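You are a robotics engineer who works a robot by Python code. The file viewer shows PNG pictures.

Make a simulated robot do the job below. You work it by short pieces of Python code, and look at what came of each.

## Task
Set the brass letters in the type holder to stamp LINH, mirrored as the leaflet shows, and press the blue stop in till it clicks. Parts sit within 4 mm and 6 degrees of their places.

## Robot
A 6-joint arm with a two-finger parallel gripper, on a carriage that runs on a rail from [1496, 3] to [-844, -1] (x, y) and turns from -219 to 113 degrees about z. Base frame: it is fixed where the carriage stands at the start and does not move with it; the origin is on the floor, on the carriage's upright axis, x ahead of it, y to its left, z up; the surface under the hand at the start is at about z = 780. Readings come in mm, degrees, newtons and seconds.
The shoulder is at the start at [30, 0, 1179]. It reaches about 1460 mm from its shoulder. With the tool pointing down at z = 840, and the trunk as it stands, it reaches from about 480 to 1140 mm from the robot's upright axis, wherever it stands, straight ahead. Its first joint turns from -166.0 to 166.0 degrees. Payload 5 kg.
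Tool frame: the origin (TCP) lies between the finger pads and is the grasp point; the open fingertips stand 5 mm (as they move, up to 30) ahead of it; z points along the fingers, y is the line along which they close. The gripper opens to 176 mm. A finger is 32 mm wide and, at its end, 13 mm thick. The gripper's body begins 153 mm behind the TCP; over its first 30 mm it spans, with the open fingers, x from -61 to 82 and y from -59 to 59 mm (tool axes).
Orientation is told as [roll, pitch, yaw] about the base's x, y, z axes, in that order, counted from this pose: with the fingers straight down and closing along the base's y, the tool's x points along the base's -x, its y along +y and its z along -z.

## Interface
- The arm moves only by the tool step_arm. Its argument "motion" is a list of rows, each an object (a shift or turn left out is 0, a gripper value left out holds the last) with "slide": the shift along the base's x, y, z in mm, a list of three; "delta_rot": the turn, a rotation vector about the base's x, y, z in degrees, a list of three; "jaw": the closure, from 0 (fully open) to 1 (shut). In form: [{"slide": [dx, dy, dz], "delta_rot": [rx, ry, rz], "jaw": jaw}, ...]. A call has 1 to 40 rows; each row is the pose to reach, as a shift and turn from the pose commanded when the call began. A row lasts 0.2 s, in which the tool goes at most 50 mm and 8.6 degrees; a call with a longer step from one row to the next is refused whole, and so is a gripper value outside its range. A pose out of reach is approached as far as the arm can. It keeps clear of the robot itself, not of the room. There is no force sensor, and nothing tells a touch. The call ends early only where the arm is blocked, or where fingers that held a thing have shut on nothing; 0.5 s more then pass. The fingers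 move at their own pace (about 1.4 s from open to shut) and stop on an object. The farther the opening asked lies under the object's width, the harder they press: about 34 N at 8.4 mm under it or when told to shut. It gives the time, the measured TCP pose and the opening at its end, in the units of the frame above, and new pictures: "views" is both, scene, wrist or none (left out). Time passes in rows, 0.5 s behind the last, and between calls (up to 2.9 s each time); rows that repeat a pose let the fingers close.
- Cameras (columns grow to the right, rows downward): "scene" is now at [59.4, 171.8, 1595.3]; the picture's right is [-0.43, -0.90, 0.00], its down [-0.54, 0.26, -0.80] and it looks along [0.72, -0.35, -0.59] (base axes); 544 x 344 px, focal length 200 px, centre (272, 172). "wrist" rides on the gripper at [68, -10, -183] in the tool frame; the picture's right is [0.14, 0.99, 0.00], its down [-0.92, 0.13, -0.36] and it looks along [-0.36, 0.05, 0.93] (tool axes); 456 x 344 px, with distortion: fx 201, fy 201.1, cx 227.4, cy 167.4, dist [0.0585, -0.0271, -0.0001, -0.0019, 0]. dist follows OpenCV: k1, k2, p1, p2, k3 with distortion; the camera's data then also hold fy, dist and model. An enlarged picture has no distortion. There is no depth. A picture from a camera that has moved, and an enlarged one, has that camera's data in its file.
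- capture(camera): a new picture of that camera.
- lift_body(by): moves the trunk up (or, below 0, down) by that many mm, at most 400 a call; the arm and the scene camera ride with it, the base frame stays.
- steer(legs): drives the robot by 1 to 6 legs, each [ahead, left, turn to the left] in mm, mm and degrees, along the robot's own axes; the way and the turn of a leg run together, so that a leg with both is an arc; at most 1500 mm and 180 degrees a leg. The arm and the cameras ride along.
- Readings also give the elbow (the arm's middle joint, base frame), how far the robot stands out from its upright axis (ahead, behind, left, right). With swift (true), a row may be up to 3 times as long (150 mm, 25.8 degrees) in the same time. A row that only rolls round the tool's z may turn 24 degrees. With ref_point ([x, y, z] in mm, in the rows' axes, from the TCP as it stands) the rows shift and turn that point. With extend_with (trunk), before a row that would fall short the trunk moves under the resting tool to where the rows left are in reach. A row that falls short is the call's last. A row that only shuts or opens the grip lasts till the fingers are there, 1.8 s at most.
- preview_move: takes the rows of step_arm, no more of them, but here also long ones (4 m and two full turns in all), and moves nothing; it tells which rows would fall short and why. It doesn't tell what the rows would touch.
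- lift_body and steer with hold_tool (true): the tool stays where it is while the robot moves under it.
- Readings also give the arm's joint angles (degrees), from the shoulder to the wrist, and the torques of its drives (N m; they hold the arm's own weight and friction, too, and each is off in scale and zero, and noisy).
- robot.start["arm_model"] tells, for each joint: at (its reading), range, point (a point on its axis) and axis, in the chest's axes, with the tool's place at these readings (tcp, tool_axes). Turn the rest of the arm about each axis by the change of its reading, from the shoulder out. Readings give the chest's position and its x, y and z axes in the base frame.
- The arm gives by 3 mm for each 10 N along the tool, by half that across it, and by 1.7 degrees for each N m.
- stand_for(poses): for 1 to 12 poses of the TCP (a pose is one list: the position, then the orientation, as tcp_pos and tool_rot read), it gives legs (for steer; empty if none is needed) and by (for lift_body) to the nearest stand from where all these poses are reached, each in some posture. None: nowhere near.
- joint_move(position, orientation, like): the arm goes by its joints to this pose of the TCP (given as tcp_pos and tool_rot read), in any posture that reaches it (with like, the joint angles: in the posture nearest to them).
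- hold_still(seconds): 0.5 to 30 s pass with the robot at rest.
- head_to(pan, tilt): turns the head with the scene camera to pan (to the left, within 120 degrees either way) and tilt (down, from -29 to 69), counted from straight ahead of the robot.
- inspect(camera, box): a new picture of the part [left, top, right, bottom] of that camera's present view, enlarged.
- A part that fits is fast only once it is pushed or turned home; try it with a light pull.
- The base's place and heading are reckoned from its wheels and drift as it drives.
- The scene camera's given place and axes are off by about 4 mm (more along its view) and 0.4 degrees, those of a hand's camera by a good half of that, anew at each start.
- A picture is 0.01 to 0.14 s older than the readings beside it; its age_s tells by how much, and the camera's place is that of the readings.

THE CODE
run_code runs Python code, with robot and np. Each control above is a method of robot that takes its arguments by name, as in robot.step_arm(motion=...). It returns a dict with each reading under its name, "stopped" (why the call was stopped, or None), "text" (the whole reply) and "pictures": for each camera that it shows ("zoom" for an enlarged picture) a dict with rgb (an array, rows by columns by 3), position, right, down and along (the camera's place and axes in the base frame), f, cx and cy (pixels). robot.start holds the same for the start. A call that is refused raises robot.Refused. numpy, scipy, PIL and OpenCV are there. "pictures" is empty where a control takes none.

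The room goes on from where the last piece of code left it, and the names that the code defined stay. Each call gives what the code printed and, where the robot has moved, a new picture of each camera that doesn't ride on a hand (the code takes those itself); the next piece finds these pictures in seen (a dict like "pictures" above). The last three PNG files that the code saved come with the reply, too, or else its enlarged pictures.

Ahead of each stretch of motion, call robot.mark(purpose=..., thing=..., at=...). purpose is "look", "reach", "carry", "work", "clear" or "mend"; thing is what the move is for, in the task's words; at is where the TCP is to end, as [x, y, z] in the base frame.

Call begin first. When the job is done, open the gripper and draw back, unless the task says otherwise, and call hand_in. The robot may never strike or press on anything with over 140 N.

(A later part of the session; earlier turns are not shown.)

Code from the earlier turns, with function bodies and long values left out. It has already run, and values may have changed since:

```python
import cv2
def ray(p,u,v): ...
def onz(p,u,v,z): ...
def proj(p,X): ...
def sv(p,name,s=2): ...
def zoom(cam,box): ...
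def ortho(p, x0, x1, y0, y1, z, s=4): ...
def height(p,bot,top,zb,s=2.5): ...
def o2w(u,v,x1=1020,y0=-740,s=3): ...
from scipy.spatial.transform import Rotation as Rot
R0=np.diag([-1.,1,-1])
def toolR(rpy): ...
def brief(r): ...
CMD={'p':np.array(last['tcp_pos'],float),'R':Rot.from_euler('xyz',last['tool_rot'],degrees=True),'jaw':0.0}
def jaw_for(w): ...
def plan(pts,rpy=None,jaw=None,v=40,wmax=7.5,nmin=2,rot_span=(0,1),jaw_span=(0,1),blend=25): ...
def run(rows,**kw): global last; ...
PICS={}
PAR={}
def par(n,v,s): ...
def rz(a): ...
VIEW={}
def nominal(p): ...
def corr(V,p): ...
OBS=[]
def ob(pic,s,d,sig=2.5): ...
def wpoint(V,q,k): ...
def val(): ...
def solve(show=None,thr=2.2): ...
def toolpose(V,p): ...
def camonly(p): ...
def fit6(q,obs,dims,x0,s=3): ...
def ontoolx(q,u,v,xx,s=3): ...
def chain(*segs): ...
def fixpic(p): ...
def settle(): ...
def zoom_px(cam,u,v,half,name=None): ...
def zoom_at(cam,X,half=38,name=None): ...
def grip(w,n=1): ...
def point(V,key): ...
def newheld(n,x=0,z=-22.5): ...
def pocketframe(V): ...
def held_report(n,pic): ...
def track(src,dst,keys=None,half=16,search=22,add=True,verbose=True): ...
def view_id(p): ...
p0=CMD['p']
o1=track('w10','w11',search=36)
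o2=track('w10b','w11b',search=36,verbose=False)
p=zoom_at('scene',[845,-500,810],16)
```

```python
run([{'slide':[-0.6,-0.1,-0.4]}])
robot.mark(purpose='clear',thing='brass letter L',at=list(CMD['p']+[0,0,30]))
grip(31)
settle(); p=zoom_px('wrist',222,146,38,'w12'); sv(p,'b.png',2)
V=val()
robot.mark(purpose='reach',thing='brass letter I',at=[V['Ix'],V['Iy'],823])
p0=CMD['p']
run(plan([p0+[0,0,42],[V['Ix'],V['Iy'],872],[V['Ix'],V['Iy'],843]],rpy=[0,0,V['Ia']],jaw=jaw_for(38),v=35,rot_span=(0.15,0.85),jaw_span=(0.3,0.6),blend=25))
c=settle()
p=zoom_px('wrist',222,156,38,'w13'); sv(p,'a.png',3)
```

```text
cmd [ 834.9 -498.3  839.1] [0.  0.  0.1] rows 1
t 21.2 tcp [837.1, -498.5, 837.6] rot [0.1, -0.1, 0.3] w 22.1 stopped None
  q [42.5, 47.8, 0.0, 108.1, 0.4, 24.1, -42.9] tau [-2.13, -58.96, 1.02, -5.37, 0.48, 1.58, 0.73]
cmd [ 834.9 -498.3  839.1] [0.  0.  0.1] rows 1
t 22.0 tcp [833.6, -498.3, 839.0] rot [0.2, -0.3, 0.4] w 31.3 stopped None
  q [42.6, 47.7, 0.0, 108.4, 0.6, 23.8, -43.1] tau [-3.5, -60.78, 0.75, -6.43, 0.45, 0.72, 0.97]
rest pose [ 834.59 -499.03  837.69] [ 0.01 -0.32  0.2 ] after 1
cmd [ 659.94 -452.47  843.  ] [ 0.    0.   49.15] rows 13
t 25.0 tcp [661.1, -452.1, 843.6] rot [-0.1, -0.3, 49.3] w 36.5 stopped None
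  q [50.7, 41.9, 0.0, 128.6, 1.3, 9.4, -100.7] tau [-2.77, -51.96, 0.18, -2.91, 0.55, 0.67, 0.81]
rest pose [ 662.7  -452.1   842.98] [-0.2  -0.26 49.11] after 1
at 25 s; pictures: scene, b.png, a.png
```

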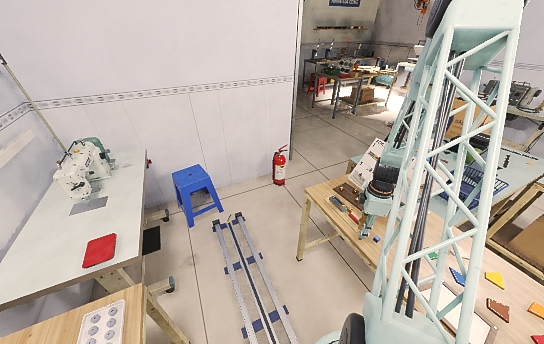

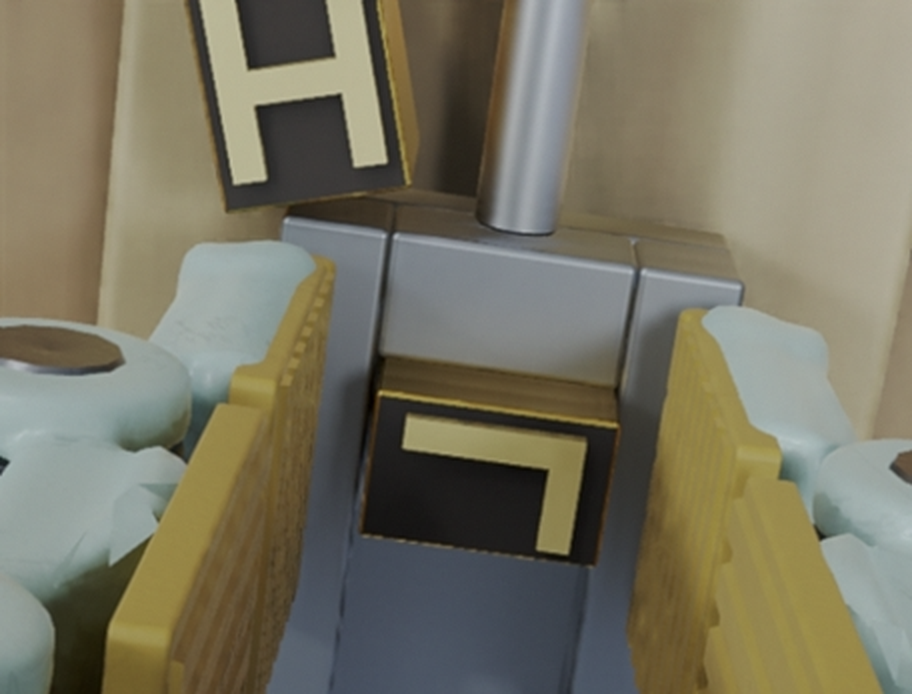

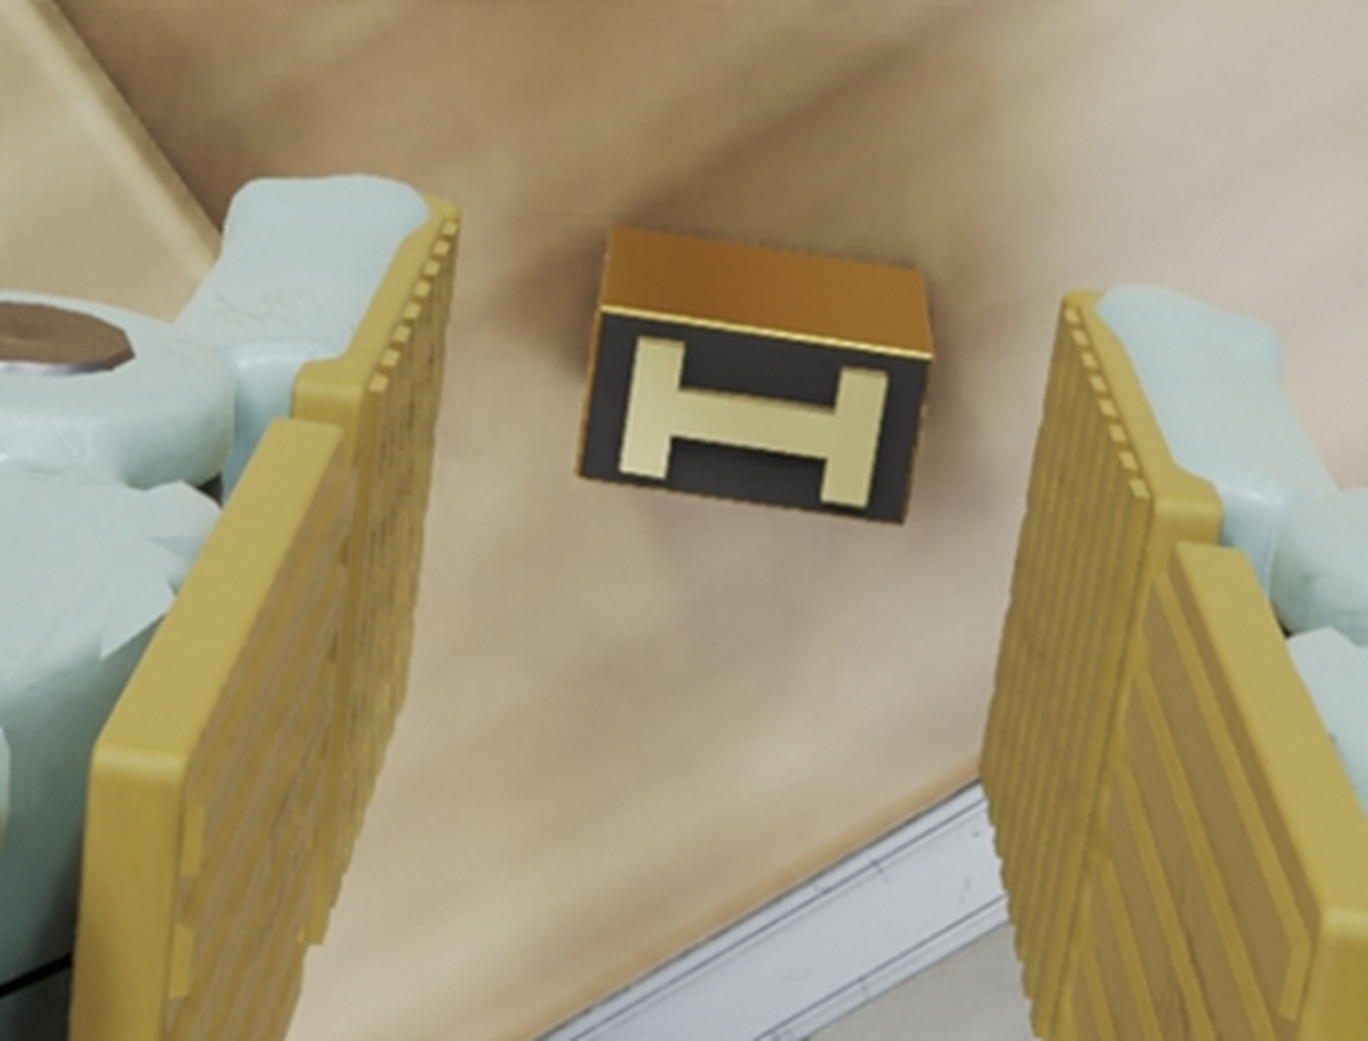

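```python
def newset(n,x):
    par('s'+n+'x',x,5);par('s'+n+'y',0,0.4);par('s'+n+'z',0,0.05);par('s'+n+'a',0,1.5)
newset('L',7.5)
ob('w12',2,{('set','L',-1,-1,1):(375,389),('set','L',-1,1,1):(621,423),('set','L',1,-1,1):(358,536),('set','L',1,1,1):(597,568),('Ps',0,-1):(393,229),('Ps',0,1):(638,265),('Po',0,-1,1):(284,214),('Po',0,1,1):(745,281),('Po',0,1,0):(724,235)},2)
ob('w13',3,{('I',-1,-1,0):(613,226),('I',-1,1,0):(921,269),('I',-1,-1,1):(599,304),('I',-1,1,1):(934,353),('I',1,-1,1):(576,477),('I',1,1,1):(906,526)})
solve(lambda n:n[0] in 'IPpzhs' or n=='wI')
def rel(n,pic):
    V=val(); q=corr(V,PICS[pic]); e=Rot.from_matrix(q['R']@R0).as_euler('xyz',degrees=True)
    top=np.mean([wpoint(V,q,(n,sx,sy,1) if len(n)==1 else ('mv',n,sx,sy,1)) for sx in (-1,1) for sy in (-1,1)],0)
    print('tool',q['T'],e,'cmd',CMD['p'],'top',top,'yaw',V[n+'a'],'rel',rz(e[2]).T@(top-q['T'])); return top,q['T']
top,T=rel('I','w13')
V=val()
run(plan([[top[0]-0.5*(T[0]-CMD['p'][0]),top[1]-0.5*(T[1]-CMD['p'][1]),top[2]+23.3]],rpy=[0,0,V['Ia']],v=9,jaw=jaw_for(33)))
settle()
p=zoom_px('wrist',222,156,38,'w14'); sv(p,'a.png',2)
```

```text
rms 0.5254976355376033
  out w5_B ('B', 1, 1, 0) [2.48 1.45]
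zt 778.48(0.84); hb 7.72(0.67); hl 21.35(0.15); hB 20.17(0.25); pad 0.01(0.15); hh 19.35(0.22); pw 22.64(0.08); pl 87.31(0.27); pd 10.93(0.16); htray 6.59(1.03); Ix 660.26(0.41); Iy -452.24(0.44); Ia 48.84(0.33); wI 11.80(0.15); Px 828.72(0.41); Py -498.84(0.28); Pa 0.05(0.08); s1x 696.41(0.37); s1y -529.89(0.32); s2x 696.17(0.44); s2y -467.77(0.40); s1z 786.56(0.83); s2z 786.69(0.91); sLx 7.36(0.18); sLy 0.23(0.12); sLz 0.00(0.05); sLa 0.19(0.41)
tool [ 662.02 -452.1   842.84] [-0.19 -0.26 49.11] cmd [ 659.94 -452.47  843.  ] top [ 660.26 -452.24  799.84] yaw 48.841405296280286 rel [ -1.26   1.24 -43.01]
cmd [ 659.22 -452.43  823.14] [ 0.    0.   48.84] rows 3
t 26.2 tcp [659.9, -452.4, 822.7] rot [-0.1, -0.3, 49.3] w 32.4 stopped None
  q [50.8, 43.9, 0.0, 128.7, 1.7, 7.4, -101.3] tau [-2.53, -53.15, 0.24, -2.48, 0.44, 1.01, 0.92]
rest pose [ 661.37 -450.86  822.39] [-0.29 -0.2  49.23] after 1
at 26 s; pictures: scene, a.png
```

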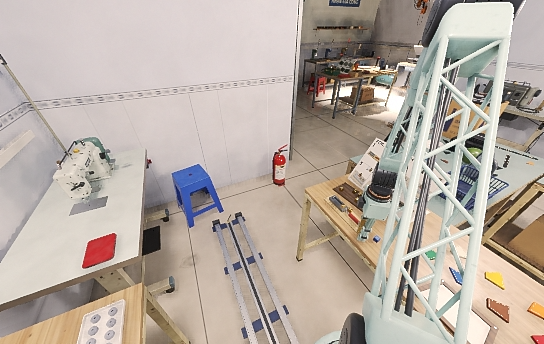

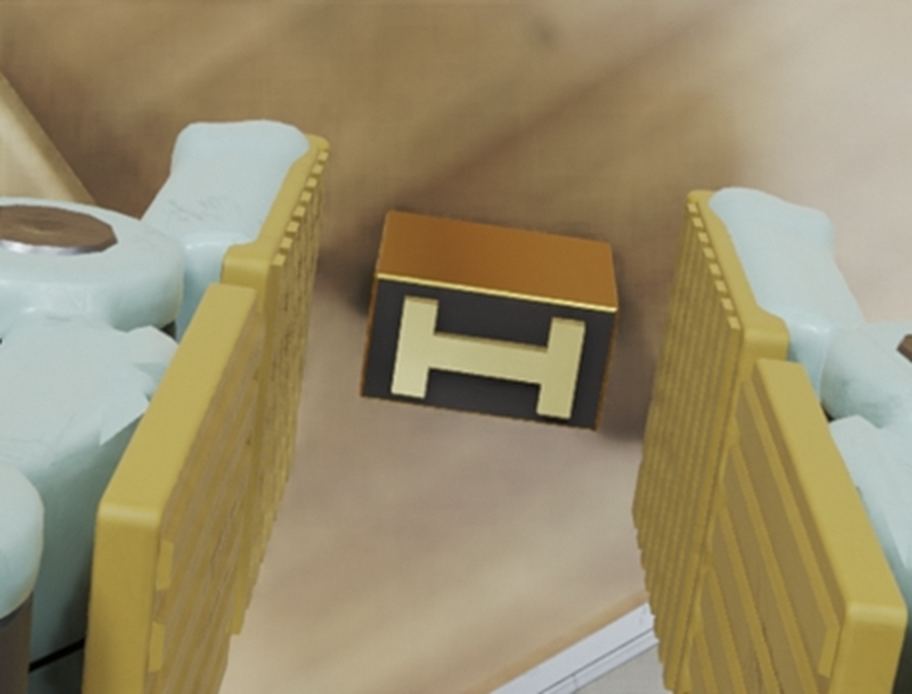

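```python
ob('w14',2,{('I',-1,-1,0):(386,211),('I',-1,1,0):(610,241),('I',-1,-1,1):(374,273),('I',-1,1,1):(618,308),('I',1,-1,1):(359,396),('I',1,1,1):(598,431)},2)
solve(lambda n:n[0] in 'I' or n=='wI')
top,T=rel('I','w14')
d=rz(49).T@(top-T)
tgt=CMD['p']+rz(49)@np.array([d[0]+11.2,d[1],0])
robot.mark(purpose='reach',thing='brass letter I',at=list(tgt))
run(plan([tgt],v=8))
grip(16)
settle()
p=zoom_px('wrist',222,146,38,'w15'); sv(p,'a.png',3)
```

```text
rms 0.5233009361085443
  out w5_B ('B', 1, 1, 0) [2.46 1.42]
Ix 660.47(0.37); Iy -451.92(0.39); Ia 48.93(0.25); wI 11.78(0.12)
tool [ 660.71 -451.75  821.99] [-0.29 -0.2  49.22] cmd [ 659.22 -452.43  823.14] top [ 660.47 -451.92  799.81] yaw 48.928464991002365 rel [ -0.28   0.07 -22.18]
cmd [ 666.33 -444.14  823.14] [ 0.    0.   48.84] rows 2
t 27.2 tcp [668.6, -445.3, 822.4] rot [-0.2, -0.1, 48.7] w 32.4 stopped None
  q [49.6, 43.9, 0.0, 128.7, 0.9, 7.3, -98.8] tau [-1.73, -53.06, 1.76, -2.58, 0.18, 0.6, 0.78]
cmd [ 666.33 -444.14  823.14] [ 0.    0.   48.84] rows 1
t 28.1 tcp [668.5, -445.2, 822.4] rot [-0.2, -0.1, 48.7] w 21.9 stopped None
  q [49.6, 43.9, 0.0, 128.7, 1.0, 7.3, -98.9] tau [-2.02, -50.63, 0.77, -3.13, 0.41, 0.74, 0.81]
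rest pose [ 668.53 -442.66  822.54] [-0.24 -0.15 48.65] after 1
at 28 s; pictures: scene, a.png
```

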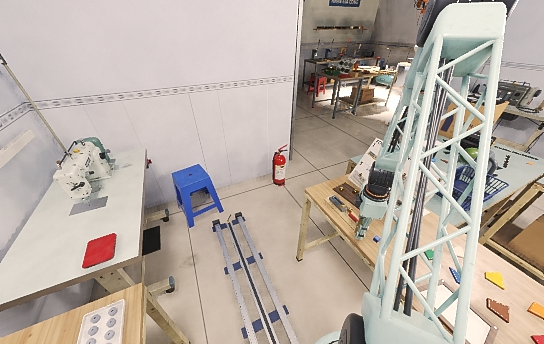

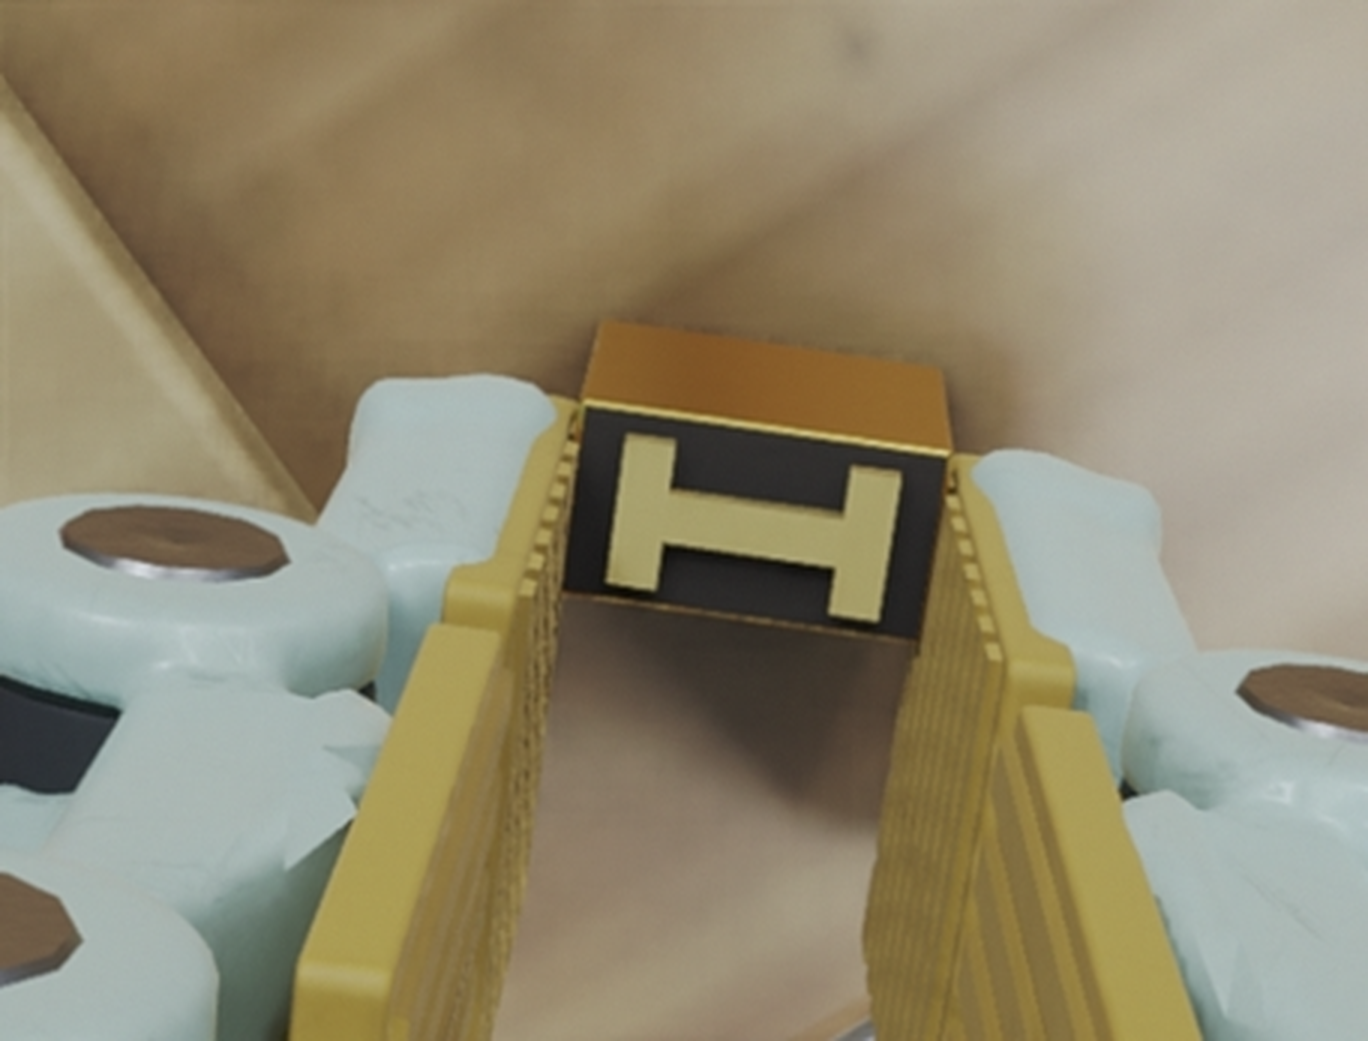

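```python
newheld('I',-11.2,-22.2)
ob('w15',3,{('held','I',-1,-1,0):(601,320),('held','I',-1,1,0):(941,368),('held','I',-1,-1,1):(582,399),('held','I',-1,1,1):(953,451),('held','I',1,-1,1):(559,592),('held','I',1,1,1):(921,642)})
V=val()
tgt=np.array([V['Px']+14.25+4.5+5.9+11.2,V['Py']+0.1,853.3])
robot.mark(purpose='carry',thing='brass letter I',at=[860,-498.7,838.5])
p0=CMD['p']
run(chain(dict(pts=[p0+[0,0,58],tgt+[0,0,36],tgt+[0,0,12]],rpy=[0,0,0],v=35,rot_span=(0.1,0.85),blend=30),dict(pts=[tgt],v=7)))
def look(n,show=3):
    settle()
    p=zoom_px('wrist',222,136,38,n); sv(p,'a.png',show)
    p=zoom_px('wrist',214,192,38,n+'b')
look('w16')
o2=track('w9b','w16b',search=40)
o1=track('w15','w16',search=12)
o1=track('w9','w16',search=40,keys=lambda k:k[0] in('Ps','Po'))
solve(lambda n:n[0] in 'Ppgzh')
held_report('I','w16')
```

```text
cmd [ 864.58 -498.7   853.3 ] [ 0.  0. -0.] rows 14
t 31.5 tcp [864.1, -499.4, 852.5] rot [0.0, 0.2, -0.1] w 21.9 stopped None
  q [40.9, 47.7, 0.0, 105.0, -0.4, 27.3, -40.1] tau [-2.82, -61.56, 0.77, -7.79, 0.29, 0.83, 0.8]
rest pose [ 865.74 -499.57  852.14] [-0.11  0.12 -0.18] after 1
('Ps', 1, -1) [603.69 573.72] shift [-8 -1] 0.99
('Ps', 1, 1) [918.97 612.45] shift [-8 -1] 0.99
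('Pi', 1, -1, 1) [623.41 432.97] shift [-8 -2] 0.98
('Pi', 1, 1, 1) [940.08 471.82] shift [-8 -1] 0.99
('Pi', 1, -1, 0) [634.33 365.08] shift [-9 -2] 0.93
('Pi', 1, 1, 0) [938.94 405.67] shift [-8 -1] 0.94
('Po', 1, 1, 1) [1055.73  631.07] shift [-7 -1] 0.98
('held', 'I', -1, -1, 0) [597.47 510.34] shift [-3 12] 0.62
('held', 'I', -1, 1, 0) [953.45 558.48] shift [12 12] -0.04
('held', 'I', -1, -1, 1) [581.42 578.57] shift [0 1] 0.75
('held', 'I', -1, 1, 1) [965.5  640.72] shift [12 11] 0.50
('held', 'I', 1, -1, 1) [558.35 770.13] shift [ 0 -1] 0.95
('held', 'I', 1, 1, 1) [920.41 820.27] shift [-1 -1] 0.96
('Ps', 0, -1) [706.58   0.43] shift [40  6] 0.76
('Ps', 0, 1) [1019.52   48.83] shift [-12   0] 0.95
('Po', 0, -1, 1) [541.89   3.07] shift [37 32] 0.64
('Po', 0, 1, 1) [1180.14   72.17] shift [-12   0] 0.94
('Po', 0, 1, 0) [1156.17   48.23] shift [1 4] 0.95
rms 0.5354367117404802
  out w5_B ('B', 1, 1, 0) [2.45 1.43]
zt 778.71(0.77); hb 7.89(0.64); hl 21.36(0.14); hB 20.19(0.25); pad 0.05(0.14); hh 19.29(0.22); pw 22.63(0.08); pl 87.25(0.26); pd 10.92(0.15); htray 6.59(1.01); Px 828.67(0.37); Py -498.90(0.26); Pa 0.01(0.08); gLx -0.71(0.27); gLy 0.01(0.09); gLz -22.86(0.69); gLrx -0.11(0.24); gLry 0.20(0.26); gLrz -0.10(0.18); gIx -11.68(0.27); gIy 0.01(0.10); gIz -22.80(0.76); gIrx 0.47(0.32); gIry 0.23(0.34); gIrz -0.02(0.26)
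tool [ 865.62 -499.1   852.3 ] [-0.15  0.13 -0.16] cmd [ 864.58 -498.7   853.3 ] pocket top [ 828.67 -498.9   805.89] half width 11.31646238605128
-1 -1 bottom [ 19.16 -11.     2.25] top [ 19.3  -11.12  23.62]
-1 1 bottom [19.24 10.83  2.38] top [19.37 10.71 23.74]
1 -1 bottom [ 30.93 -11.04   2.18] top [ 31.07 -11.16  23.54]
1 1 bottom [31.   10.79  2.3 ] top [31.14 10.67 23.67]
at 32 s; pictures: scene, a.png
```

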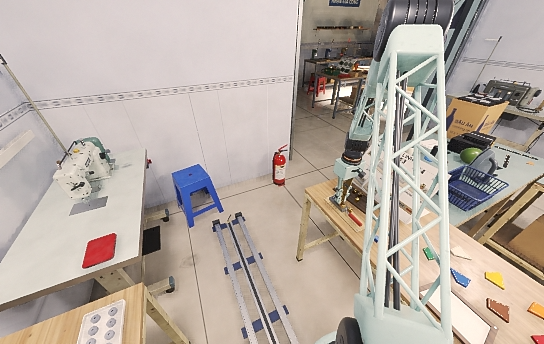

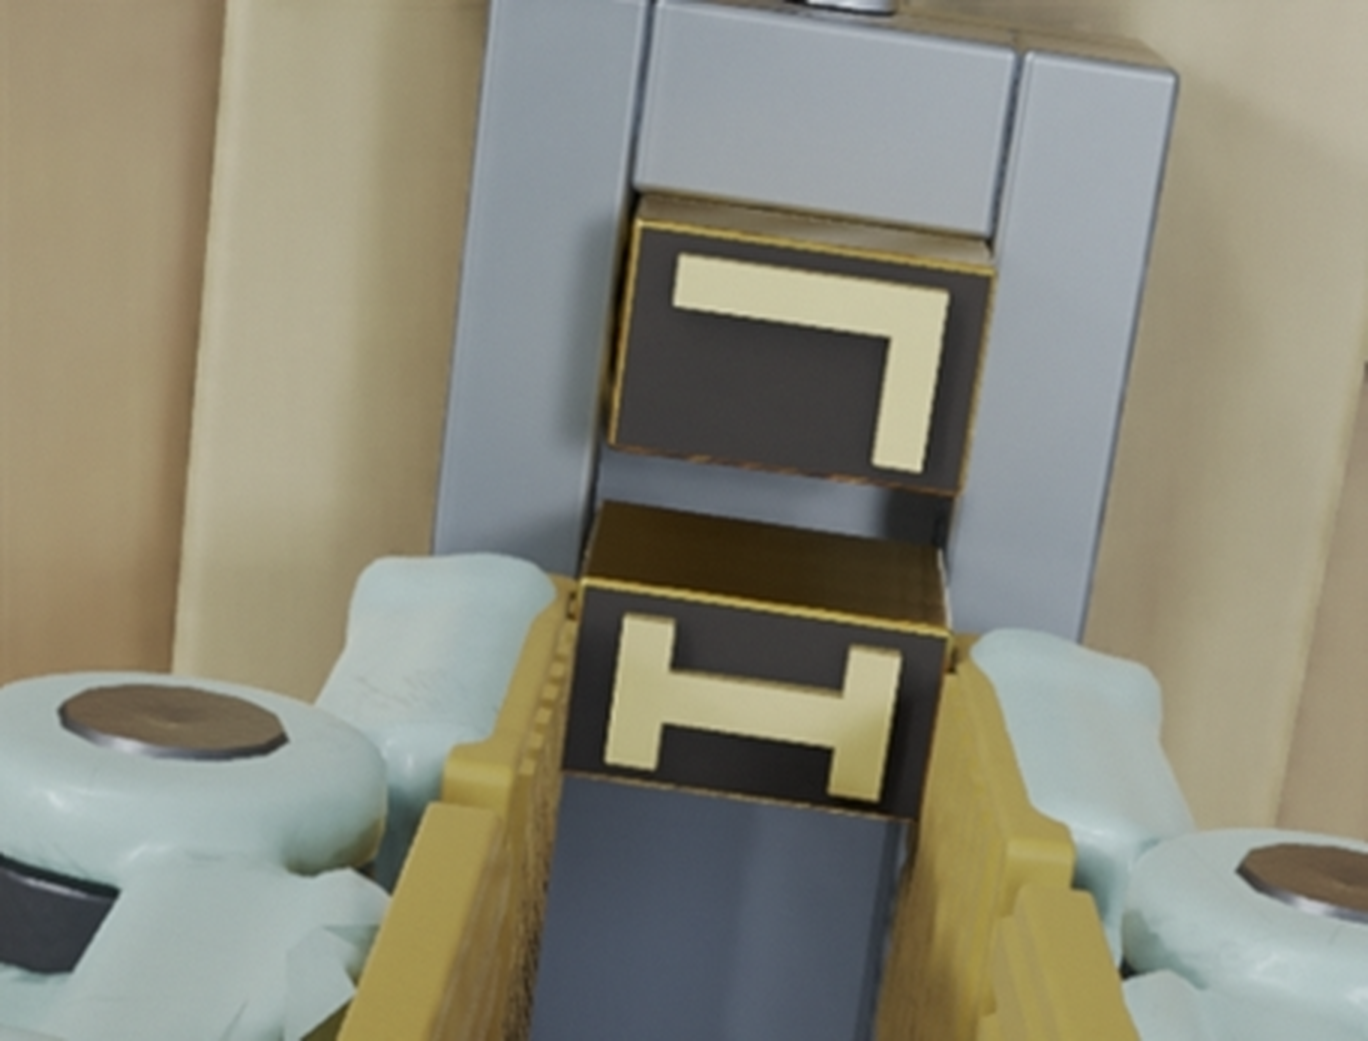

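```python
OBS[:]=[o for o in OBS if not (o[0]=='w16' and o[1]==('Po',0,1,0))]
ob('w16',3,{('set','L',-1,-1,1):(634,217),('set','L',-1,1,1):(997,268),('set','L',1,-1,1):(607,447),('set','L',1,1,1):(960,497),('held','I',-1,-1,0):(602,501),('held','I',-1,1,0):(940,548),('held','I',-1,-1,1):(581,578),('held','I',-1,1,1):(953,630),('Pi',0,-1,1):(635,188),('Pi',0,1,1):(992,238)})
solve(lambda n:n[:2] in ('sL','gI'))
held_report('I','w16')
p0=CMD['p']
run(plan([p0+[-0.3,0.05,-5.5]],v=3))
look('w17',2)
o1=track('w16','w17',search=30,verbose=False,keys=lambda k:not(k[0]=='held' and k[-1]==0)); o2=track('w16b','w17b',search=30,verbose=False); print(len(o1),len(o2))
solve(lambda n:n[:2] in ('sL','gI'))
held_report('I','w17')
```

```text
rms 0.5139134301780427
  out w5_B ('B', 1, 1, 0) [2.45 1.42]
sLx 7.32(0.11); sLy 0.15(0.08); sLz 0.00(0.05); sLa 0.04(0.26); gIx -11.63(0.26); gIy 0.00(0.10); gIz -22.90(0.73); gIrx 0.60(0.25); gIry 0.15(0.27); gIrz 0.05(0.22)
tool [ 865.63 -499.05  852.26] [-0.12  0.13 -0.19] cmd [ 864.58 -498.7   853.3 ] pocket top [ 828.64 -498.91  806.05] half width 11.308752603345608
-1 -1 bottom [ 19.29 -10.88   1.92] top [ 19.39 -11.06  23.28]
-1 1 bottom [19.36 10.94  2.1 ] top [19.46 10.76 23.46]
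1 -1 bottom [ 31.04 -10.92   1.86] top [ 31.15 -11.1   23.22]
1 1 bottom [31.11 10.91  2.04] top [31.21 10.73 23.41]
cmd [ 864.28 -498.65  847.8 ] [ 0.  0. -0.] rows 2
t 32.8 tcp [863.4, -499.5, 846.7] rot [0.0, 0.1, -0.1] w 21.9 stopped None
  q [41.0, 48.1, 0.0, 105.1, -0.3, 26.8, -40.3] tau [-1.15, -61.42, -0.13, -9.13, 0.15, 0.62, 1.09]
rest pose [ 865.87 -499.68  847.88] [-0.15  0.08 -0.18] after 1
11 7
rms 0.6792991923211013
  out w5_B ('B', 1, 1, 0) [2.44 1.44]
  out w17b ('Pi', 1, 1, 0) [-2.05  8.84]
sLx 7.35(0.09); sLy 0.14(0.07); sLz 0.00(0.05); sLa -0.07(0.22); gIx -11.60(0.26); gIy -0.00(0.10); gIz -23.04(0.70); gIrx 0.64(0.24); gIry 0.19(0.26); gIrz 0.04(0.20)
tool [ 864.49 -499.52  847.49] [-0.14  0.06 -0.2 ] cmd [ 864.28 -498.65  847.8 ] pocket top [ 828.84 -498.92  806.15] half width 11.318008751697421
-1 -1 bottom [ 18.02 -11.34  -3.14] top [ 18.12 -11.53  18.25]
-1 1 bottom [18.1  10.5  -2.95] top [18.19 10.31 18.44]
1 -1 bottom [ 29.77 -11.38  -3.19] top [ 29.86 -11.57  18.2 ]
1 1 bottom [29.84 10.46 -3.  ] top [29.93 10.27 18.39]
at 33 s; pictures: scene, a.png
```

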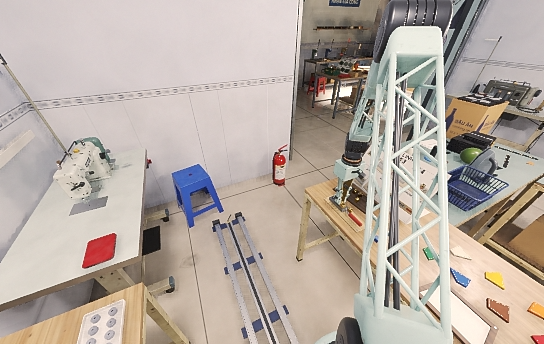

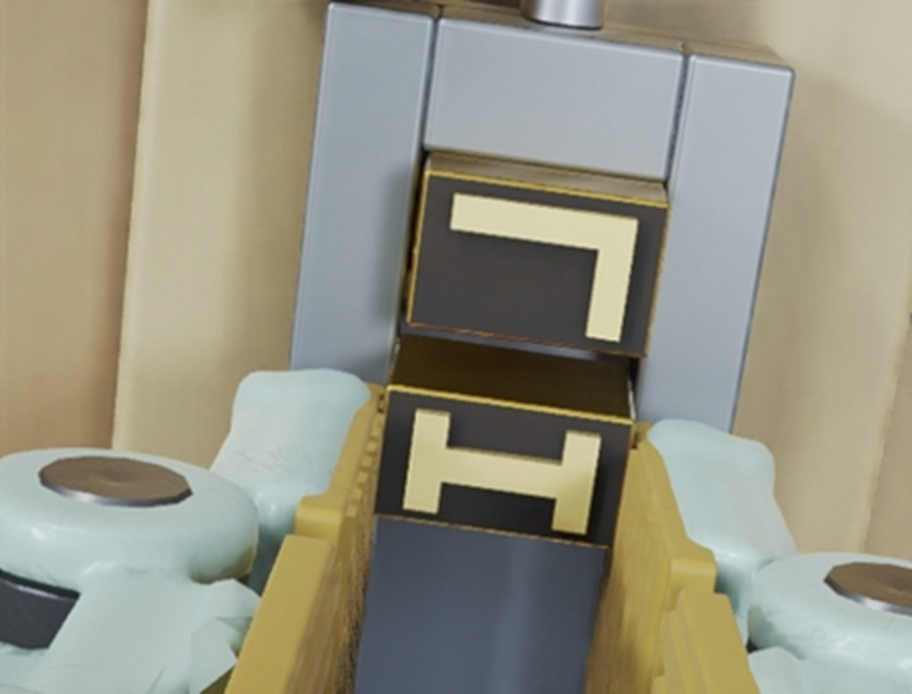

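```python
def prune(thr=3.5):
    V=val(); keep=[]
    for o in OBS:
        pic,k,uv,s=o; q=corr(V,PICS[pic])
        if np.abs((proj(q,wpoint(V,q,k))[0]-uv)/s).max()<thr: keep.append(o)
        else: print('pruned',pic,k)
    OBS[:]=keep
prune()
p0=CMD['p']
run(plan([p0+[-3.3,0.3,-6],p0+[-3.5,0.3,-8]],v=3,blend=1.5))
look('w18',2)
o1=track('w17','w18',search=30,verbose=False,keys=lambda k:not(k[0]=='set' and k[2]==1)); o2=track('w17b','w18b',search=30,verbose=False); print(len(o1),len(o2))
solve(lambda n:n[:2] in ('sL','gI'))
held_report('I','w18')
```

```text
pruned w17b ('Pi', 1, 1, 0)
cmd [ 860.78 -498.35  839.8 ] [ 0.  0. -0.] rows 4
t 33.8 tcp [860.2, -499.0, 838.8] rot [0.0, 0.1, -0.1] w 21.9 stopped None
  q [41.2, 48.5, 0.0, 105.6, -0.2, 25.9, -40.5] tau [-2.47, -59.93, 0.61, -8.41, 0.26, 1.01, 0.86]
rest pose [ 859.02 -497.73  838.72] [-0.16  0.13 -0.18] after 1
6 4
rms 1.0386115658408268
  out w5_B ('B', 1, 1, 0) [2.43 1.44]
  out w12 ('set', 'L', -1, -1, 1) [-0.06  2.5 ]
  out w16 ('set', 'L', -1, -1, 1) [-0.55  3.38]
  out w16 ('set', 'L', 1, -1, 1) [0.51 2.33]
  out w17 ('set', 'L', -1, -1, 1) [-0.68  4.23]
  out w18 ('Ps', 0, 1) [-0.18  4.47]
  out w18 ('set', 'L', -1, -1, 1) [  1.48 -14.03]
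  out w18 ('Pi', 0, -1, 1) [-1.95  3.83]
  out w18 ('Pi', 0, 1, 1) [-1.42  4.12]
  out w18b ('Ps', 1, -1) [ 2.02 -7.69]
  out w18b ('Pi', 1, 1, 1) [-0.43  3.52]
  out w18b ('Pi', 1, -1, 0) [0.22 4.51]
  out w18b ('Po', 1, 1, 1) [-0.04  2.68]
sLx 7.80(0.08); sLy 0.15(0.06); sLz 0.00(0.05); sLa 0.90(0.21); gIx -11.56(0.25); gIy -0.01(0.10); gIz -23.14(0.69); gIrx 0.69(0.24); gIry 0.20(0.26); gIrz 0.05(0.19)
tool [ 859.99 -499.01  839.2 ] [-0.09 -0.05 -0.29] cmd [ 860.78 -498.35  839.8 ] pocket top [ 828.79 -498.74  805.57] half width 11.328762180364643
-1 -1 bottom [ 13.68 -10.93 -11.05] top [ 13.74 -11.15  10.37]
-1 1 bottom [ 13.78  10.89 -10.82] top [13.84 10.66 10.6 ]
1 -1 bottom [ 25.4  -10.99 -11.08] top [ 25.46 -11.21  10.34]
1 1 bottom [ 25.51  10.83 -10.85] top [25.56 10.61 10.57]
at 34 s; pictures: scene, a.png
```

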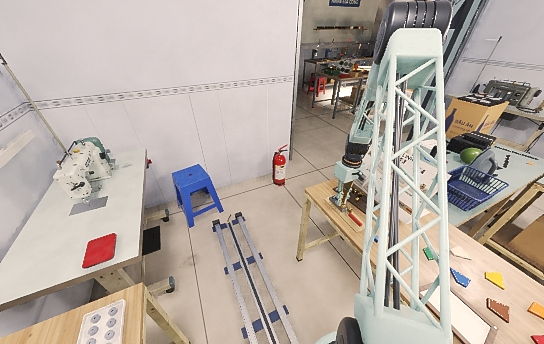

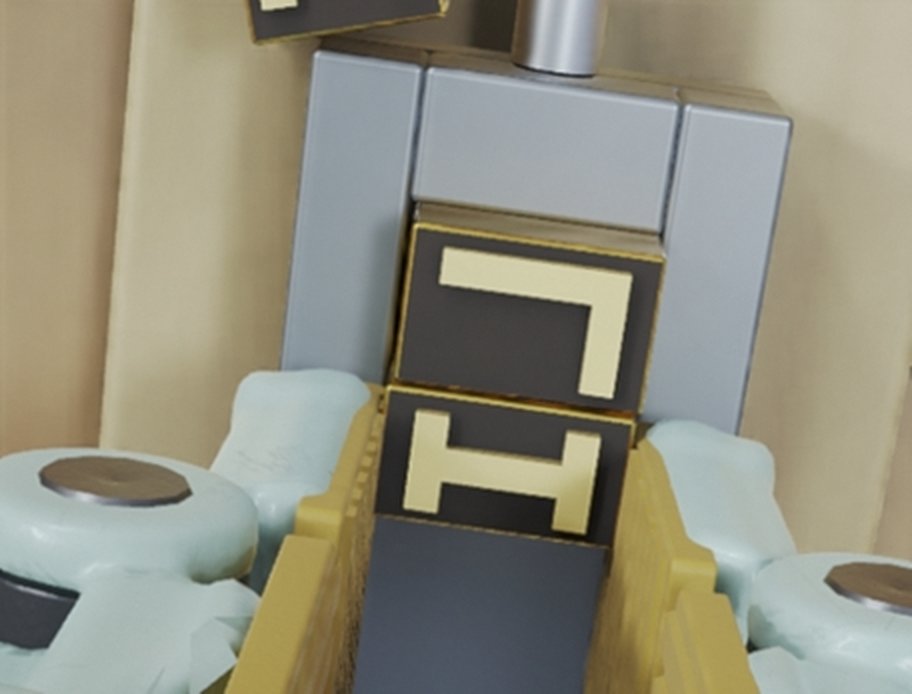

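```python
OBS[:]=[o for o in OBS if o[0] not in('w18','w18b')]
def track(src,dst,keys=None,half=16,search=60,add=True,verbose=False,loc=7):
    V=val(); qs=corr(V,PICS[src]); qd=corr(V,PICS[dst]); out={}
    g=lambda n:cv2.resize(cv2.cvtColor(PICS[n]['rgb'],cv2.COLOR_RGB2GRAY).astype(np.float32),None,fx=3,fy=3,interpolation=cv2.INTER_CUBIC)
    gs,gd=g(src),g(dst); items=[]
    ins=lambda x,im:half<x[0]<im.shape[1]-half and half<x[1]<im.shape[0]-half
    seen_=set()
    for pic,k,uv,s in list(OBS):
        if pic!=src or (keys and not keys(k)) or k in seen_: continue
        seen_.add(k)
        pr=(uv+proj(qd,wpoint(V,qd,k))[0]-proj(qs,wpoint(V,qs,k))[0])*3
        if not(ins(uv*3,gs) and ins(pr,gd)): continue
        t=cv2.getRectSubPix(gs,(2*half+1,2*half+1),tuple(float(x) for x in uv*3)); n=2*(half+search)+1
        m=cv2.matchTemplate(cv2.getRectSubPix(gd,(n,n),tuple(float(x) for x in pr)),t,cv2.TM_CCOEFF_NORMED)
        items.append((k,pr,m))
    for grp in (True,False):
        it=[i for i in items if (i[0][0] in('held','F'))==grp]
        if not it: continue
        l0=np.array(cv2.minMaxLoc(sum(i[2] for i in it))[3])
        for k,pr,m in it:
            a=np.clip(l0-loc,0,None); _,sc,_,l=cv2.minMaxLoc(m[a[1]:l0[1]+loc+1,a[0]:l0[0]+loc+1]); l=np.array(l)+a
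            if verbose: print(k,pr+l-search,'shift',l-search,'%.2f'%sc)
            if sc>0.88 and np.abs(l-l0).max()<loc: out[k]=pr+l-search
        print('track',src,dst,'held' if grp else 'world','shift',l0-search,sum(i[0] in out for i in it),'/',len(it))
    if add: ob(dst,3,out)
    return out
solve(lambda n:False)
track('w17','w18',keys=lambda k:not(k[0]=='set' and k[2]==1)); track('w17b','w18b')
solve(lambda n:n[:2] in ('sL','gI') or n[0] in 'NTE'); held_report('I','w18')
robot.mark(purpose='clear',thing='brass letter I',at=list(CMD['p']+[0,0,30]))
grip(29)
look('w19',2); import shutil; shutil.copy('a.png','b.png')
p=zoom_at('wrist',[880,-645,800],46,'w19N')
V=val()
tN=np.array([V['Nx'],V['Ny'],V['zt']+V['htray']+V['hl']])+rz(V['Na'])@np.array([-5.5,-1.3,0])
robot.mark(purpose='reach',thing='brass letter N',at=list(tN+[0,0,25.5]))
p0=CMD['p']
run(plan([p0+[0,0,40],tN+[0,0,70],tN+[0,0,42]],rpy=[0,0,V['Na']],v=35,rot_span=(0.15,0.85),blend=25))
c=settle()
p=zoom_px('wrist',230,160,42,'w20'); sv(p,'a.png',3)
```

```text
rms 0.5147895631241671
  out w5_B ('B', 1, 1, 0) [2.44 1.44]

track w17 w18 held shift [-1  0] 2 / 4
track w17 w18 world shift [ 29 -33] 6 / 6
track w17b w18b world shift [ 24 -32] 6 / 6
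rms 0.5107569925420428
  out w5_B ('B', 1, 1, 0) [2.46 1.42]
Nx 872.49(0.54); Ny -661.56(0.70); Na -50.15(0.37); Tx 908.81(0.66); Ty -652.90(0.66); Ta 6.94(0.47); Ex 847.12(0.44); Ey -609.93(0.49); Ea 6.76(0.35); sLx 7.26(0.08); sLy 0.14(0.06); sLz 0.00(0.05); sLa -0.09(0.20); gIx -11.57(0.25); gIy -0.01(0.10); gIz -23.11(0.69); gIrx 0.63(0.24); gIry 0.21(0.26); gIrz 0.07(0.19)
tool [ 860.77 -499.    839.7 ] [-0.18  0.11 -0.17] cmd [ 860.78 -498.35  839.8 ] pocket top [ 828.61 -498.8   806.15] half width 11.302782552854424
-1 -1 bottom [ 14.54 -10.99 -10.96] top [ 14.66 -11.16  10.41]
-1 1 bottom [ 14.59  10.84 -10.79] top [14.71 10.67 10.59]
1 -1 bottom [ 26.27 -11.02 -11.03] top [ 26.39 -11.19  10.35]
1 1 bottom [ 26.33  10.81 -10.86] top [26.44 10.64 10.52]
cmd [ 860.78 -498.35  839.8 ] [ 0.  0. -0.] rows 1
t 34.6 tcp [859.7, -499.3, 838.3] rot [0.0, 0.2, -0.1] w 29.2 stopped None
  q [41.2, 48.5, 0.0, 105.5, -0.4, 26.0, -40.4] tau [-2.11, -60.76, 0.38, -8.64, 0.45, 0.44, 0.94]
rest pose [ 858.63 -498.05  838.11] [-0.17  0.22 -0.18] after 1
cmd [ 867.96 -658.17  848.71] [  0.     0.   -50.15] rows 14
t 37.8 tcp [867.4, -658.0, 848.6] rot [0.2, 0.0, -50.1] w 29.2 stopped None
  q [48.9, 54.2, 0.0, 87.5, 0.4, 38.4, 1.2] tau [-2.47, -69.84, 0.69, -10.18, 0.38, 0.85, 0.94]
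rest pose [ 868.37 -659.58  848.18] [  0.06   0.02 -50.07] after 1
at 38 s; pictures: scene, b.png, a.png
```

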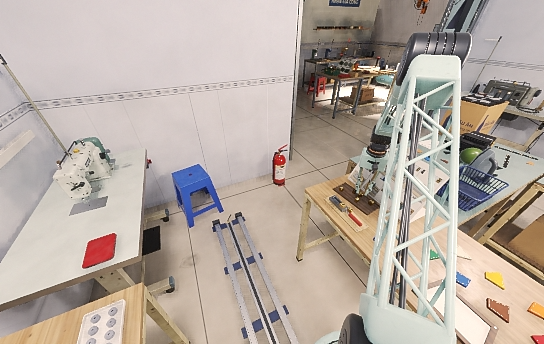

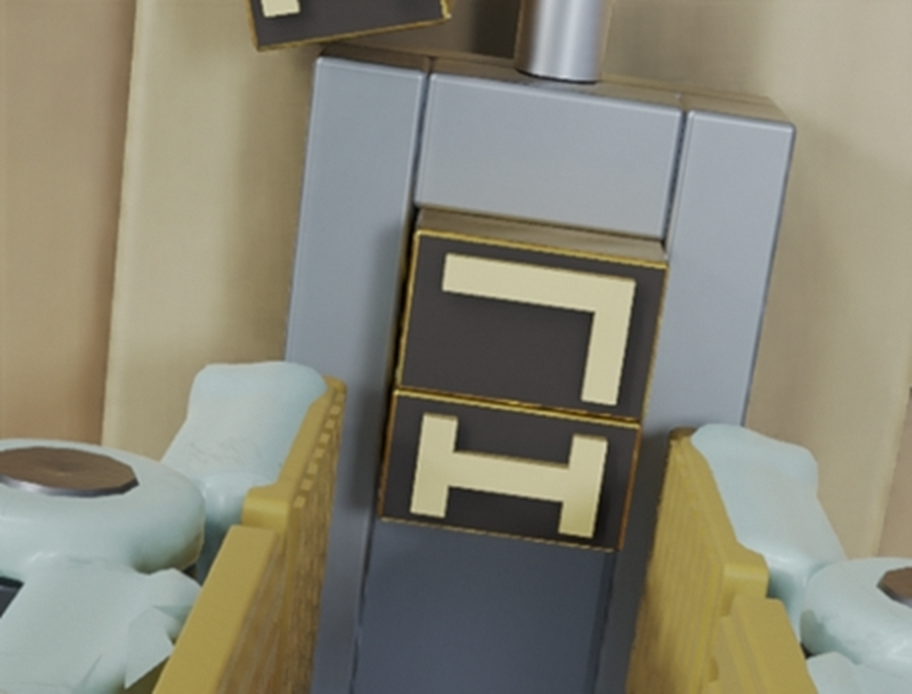

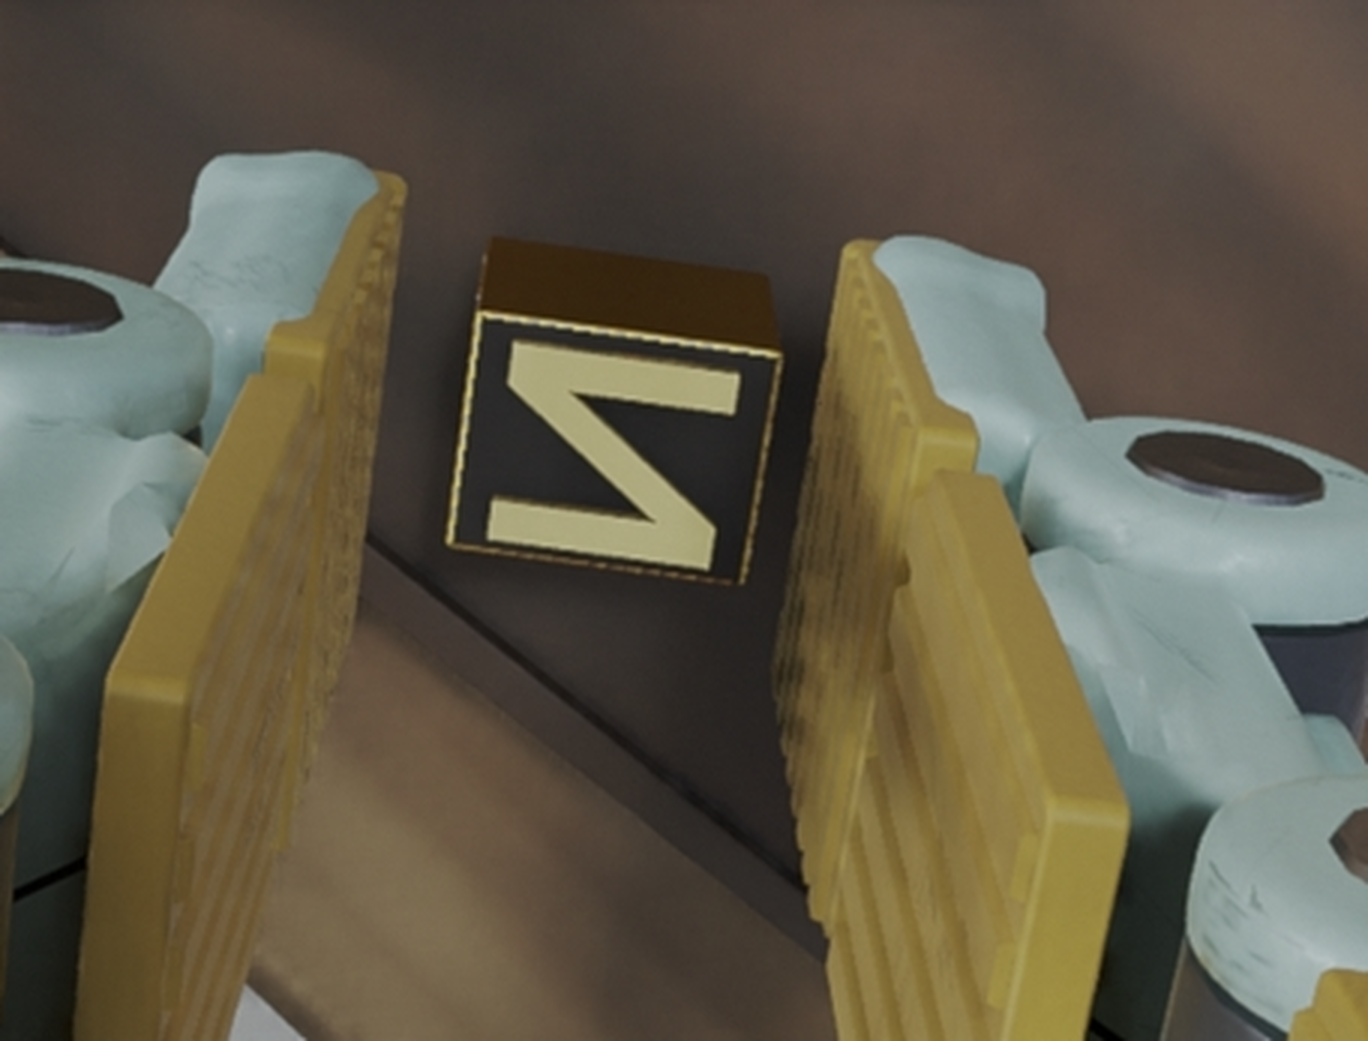

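```python
newset('I',20.4)
track('w18','w19',keys=lambda k:k[0]!='held'); track('w18b','w19b'); track('w8N','w19N',half=12,loc=9)
ob('w19',2,{('set','I',-1,-1,1):(395,389),('set','I',-1,1,1):(642,424),('set','I',1,-1,1):(379,518),('set','I',1,1,1):(621,552)},2)
ob('w20',3,{('N',-1,-1,0):(491,237),('N',-1,1,0):(769,275),('N',-1,-1,1):(479,311),('N',-1,1,1):(783,353),('N',1,-1,1):(446,547),('N',1,1,1):(745,587)})
solve(lambda n:n[:2] in ('sL','sI','wN','ht','zt') or n[0] in 'NTE')
top,T=rel('N','w20')
V=val()
for k in [('T',-1,-1,1),('T',-1,1,1),('E',1,-1,1),('E',-1,-1,1)]: print(k,rz(V['Na']).T@(point(V,k)-top))
p=zoom_at('scene',[875,-655,815],18); sv(p,'b.png',2)
```

```text
track w18 w19 world shift [ 25 -30] 6 / 6
track w18b w19b world shift [ 22 -27] 6 / 6
track w8N w19N world shift [ 19 -26] 16 / 17
rms 0.5211711137859516
  out w5_B ('B', 1, 1, 0) [2.47 1.4 ]
zt 778.92(0.74); htray 6.60(0.74); Nx 872.36(0.40); Ny -661.40(0.46); Na -50.15(0.21); wN 17.97(0.12); Tx 908.66(0.48); Ty -652.76(0.44); Ta 6.93(0.32); Ex 846.96(0.34); Ey -609.85(0.34); Ea 6.75(0.28); sLx 7.25(0.07); sLy 0.13(0.05); sLz 0.00(0.05); sLa -0.11(0.18); sIx 20.29(0.13); sIy 0.08(0.10); sIz -0.00(0.05); sIa -0.29(0.40)
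tool [ 867.78 -659.08  847.95] [  0.05   0.03 -50.07] cmd [ 867.96 -658.17  848.71] top [ 872.36 -661.4   806.85] yaw -50.14535034429768 rel [  4.72   2.02 -41.1 ]
('T', -1, -1, 1) [21.51 20.85  0.  ]
('T', -1, 1, 1) [ 3.18 32.72  0.  ]
('E', 1, -1, 1) [-42.66  13.79   0.  ]
('E', -1, -1, 1) [-50.76   1.36   0.  ]
at 38 s; pictures: b.png
```

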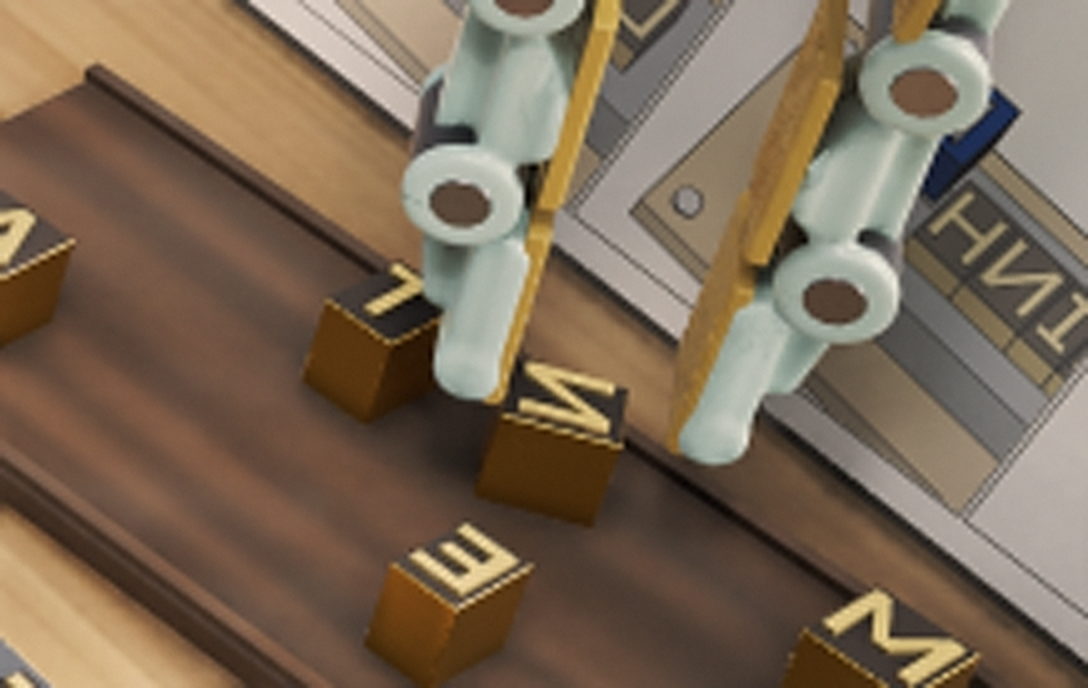

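```python
run(plan([CMD['p']+rz(-50.15)@np.array([-0.5,0.4,-15.9])],v=6))
settle()
p=zoom_px('wrist',230,160,42,'w21'); sv(p,'a.png',2)
track('w20','w21',loc=9)
solve(lambda n:n[0] in 'N')
top,T=rel('N','w21')
p=zoom_at('scene',[875,-655,815],18); sv(p,'b.png',2)
```

```text
cmd [ 867.95 -657.53  832.81] [  0.     0.   -50.15] rows 4
t 39.0 tcp [868.1, -657.6, 831.1] rot [0.2, -0.1, -50.1] w 29.2 stopped None
  q [48.9, 55.2, 0.0, 87.5, 0.3, 37.1, 1.2] tau [-1.69, -66.8, 0.44, -11.27, 0.36, 0.64, 0.84]
rest pose [ 867.9  -657.74  832.69] [  0.07  -0.06 -50.05] after 1
track w20 w21 world shift [ 9 -5] 3 / 6
rms 0.5194713708066545
  out w5_B ('B', 1, 1, 0) [2.47 1.4 ]
Nx 872.35(0.37); Ny -661.23(0.41); Na -50.17(0.19)
tool [ 867.78 -658.23  832.7 ] [  0.07  -0.06 -50.04] cmd [ 867.95 -657.53  832.81] top [ 872.35 -661.23  806.92] yaw -50.174791597123644 rel [  5.24   1.57 -25.77]
at 39 s; pictures: scene, a.png, b.png
```

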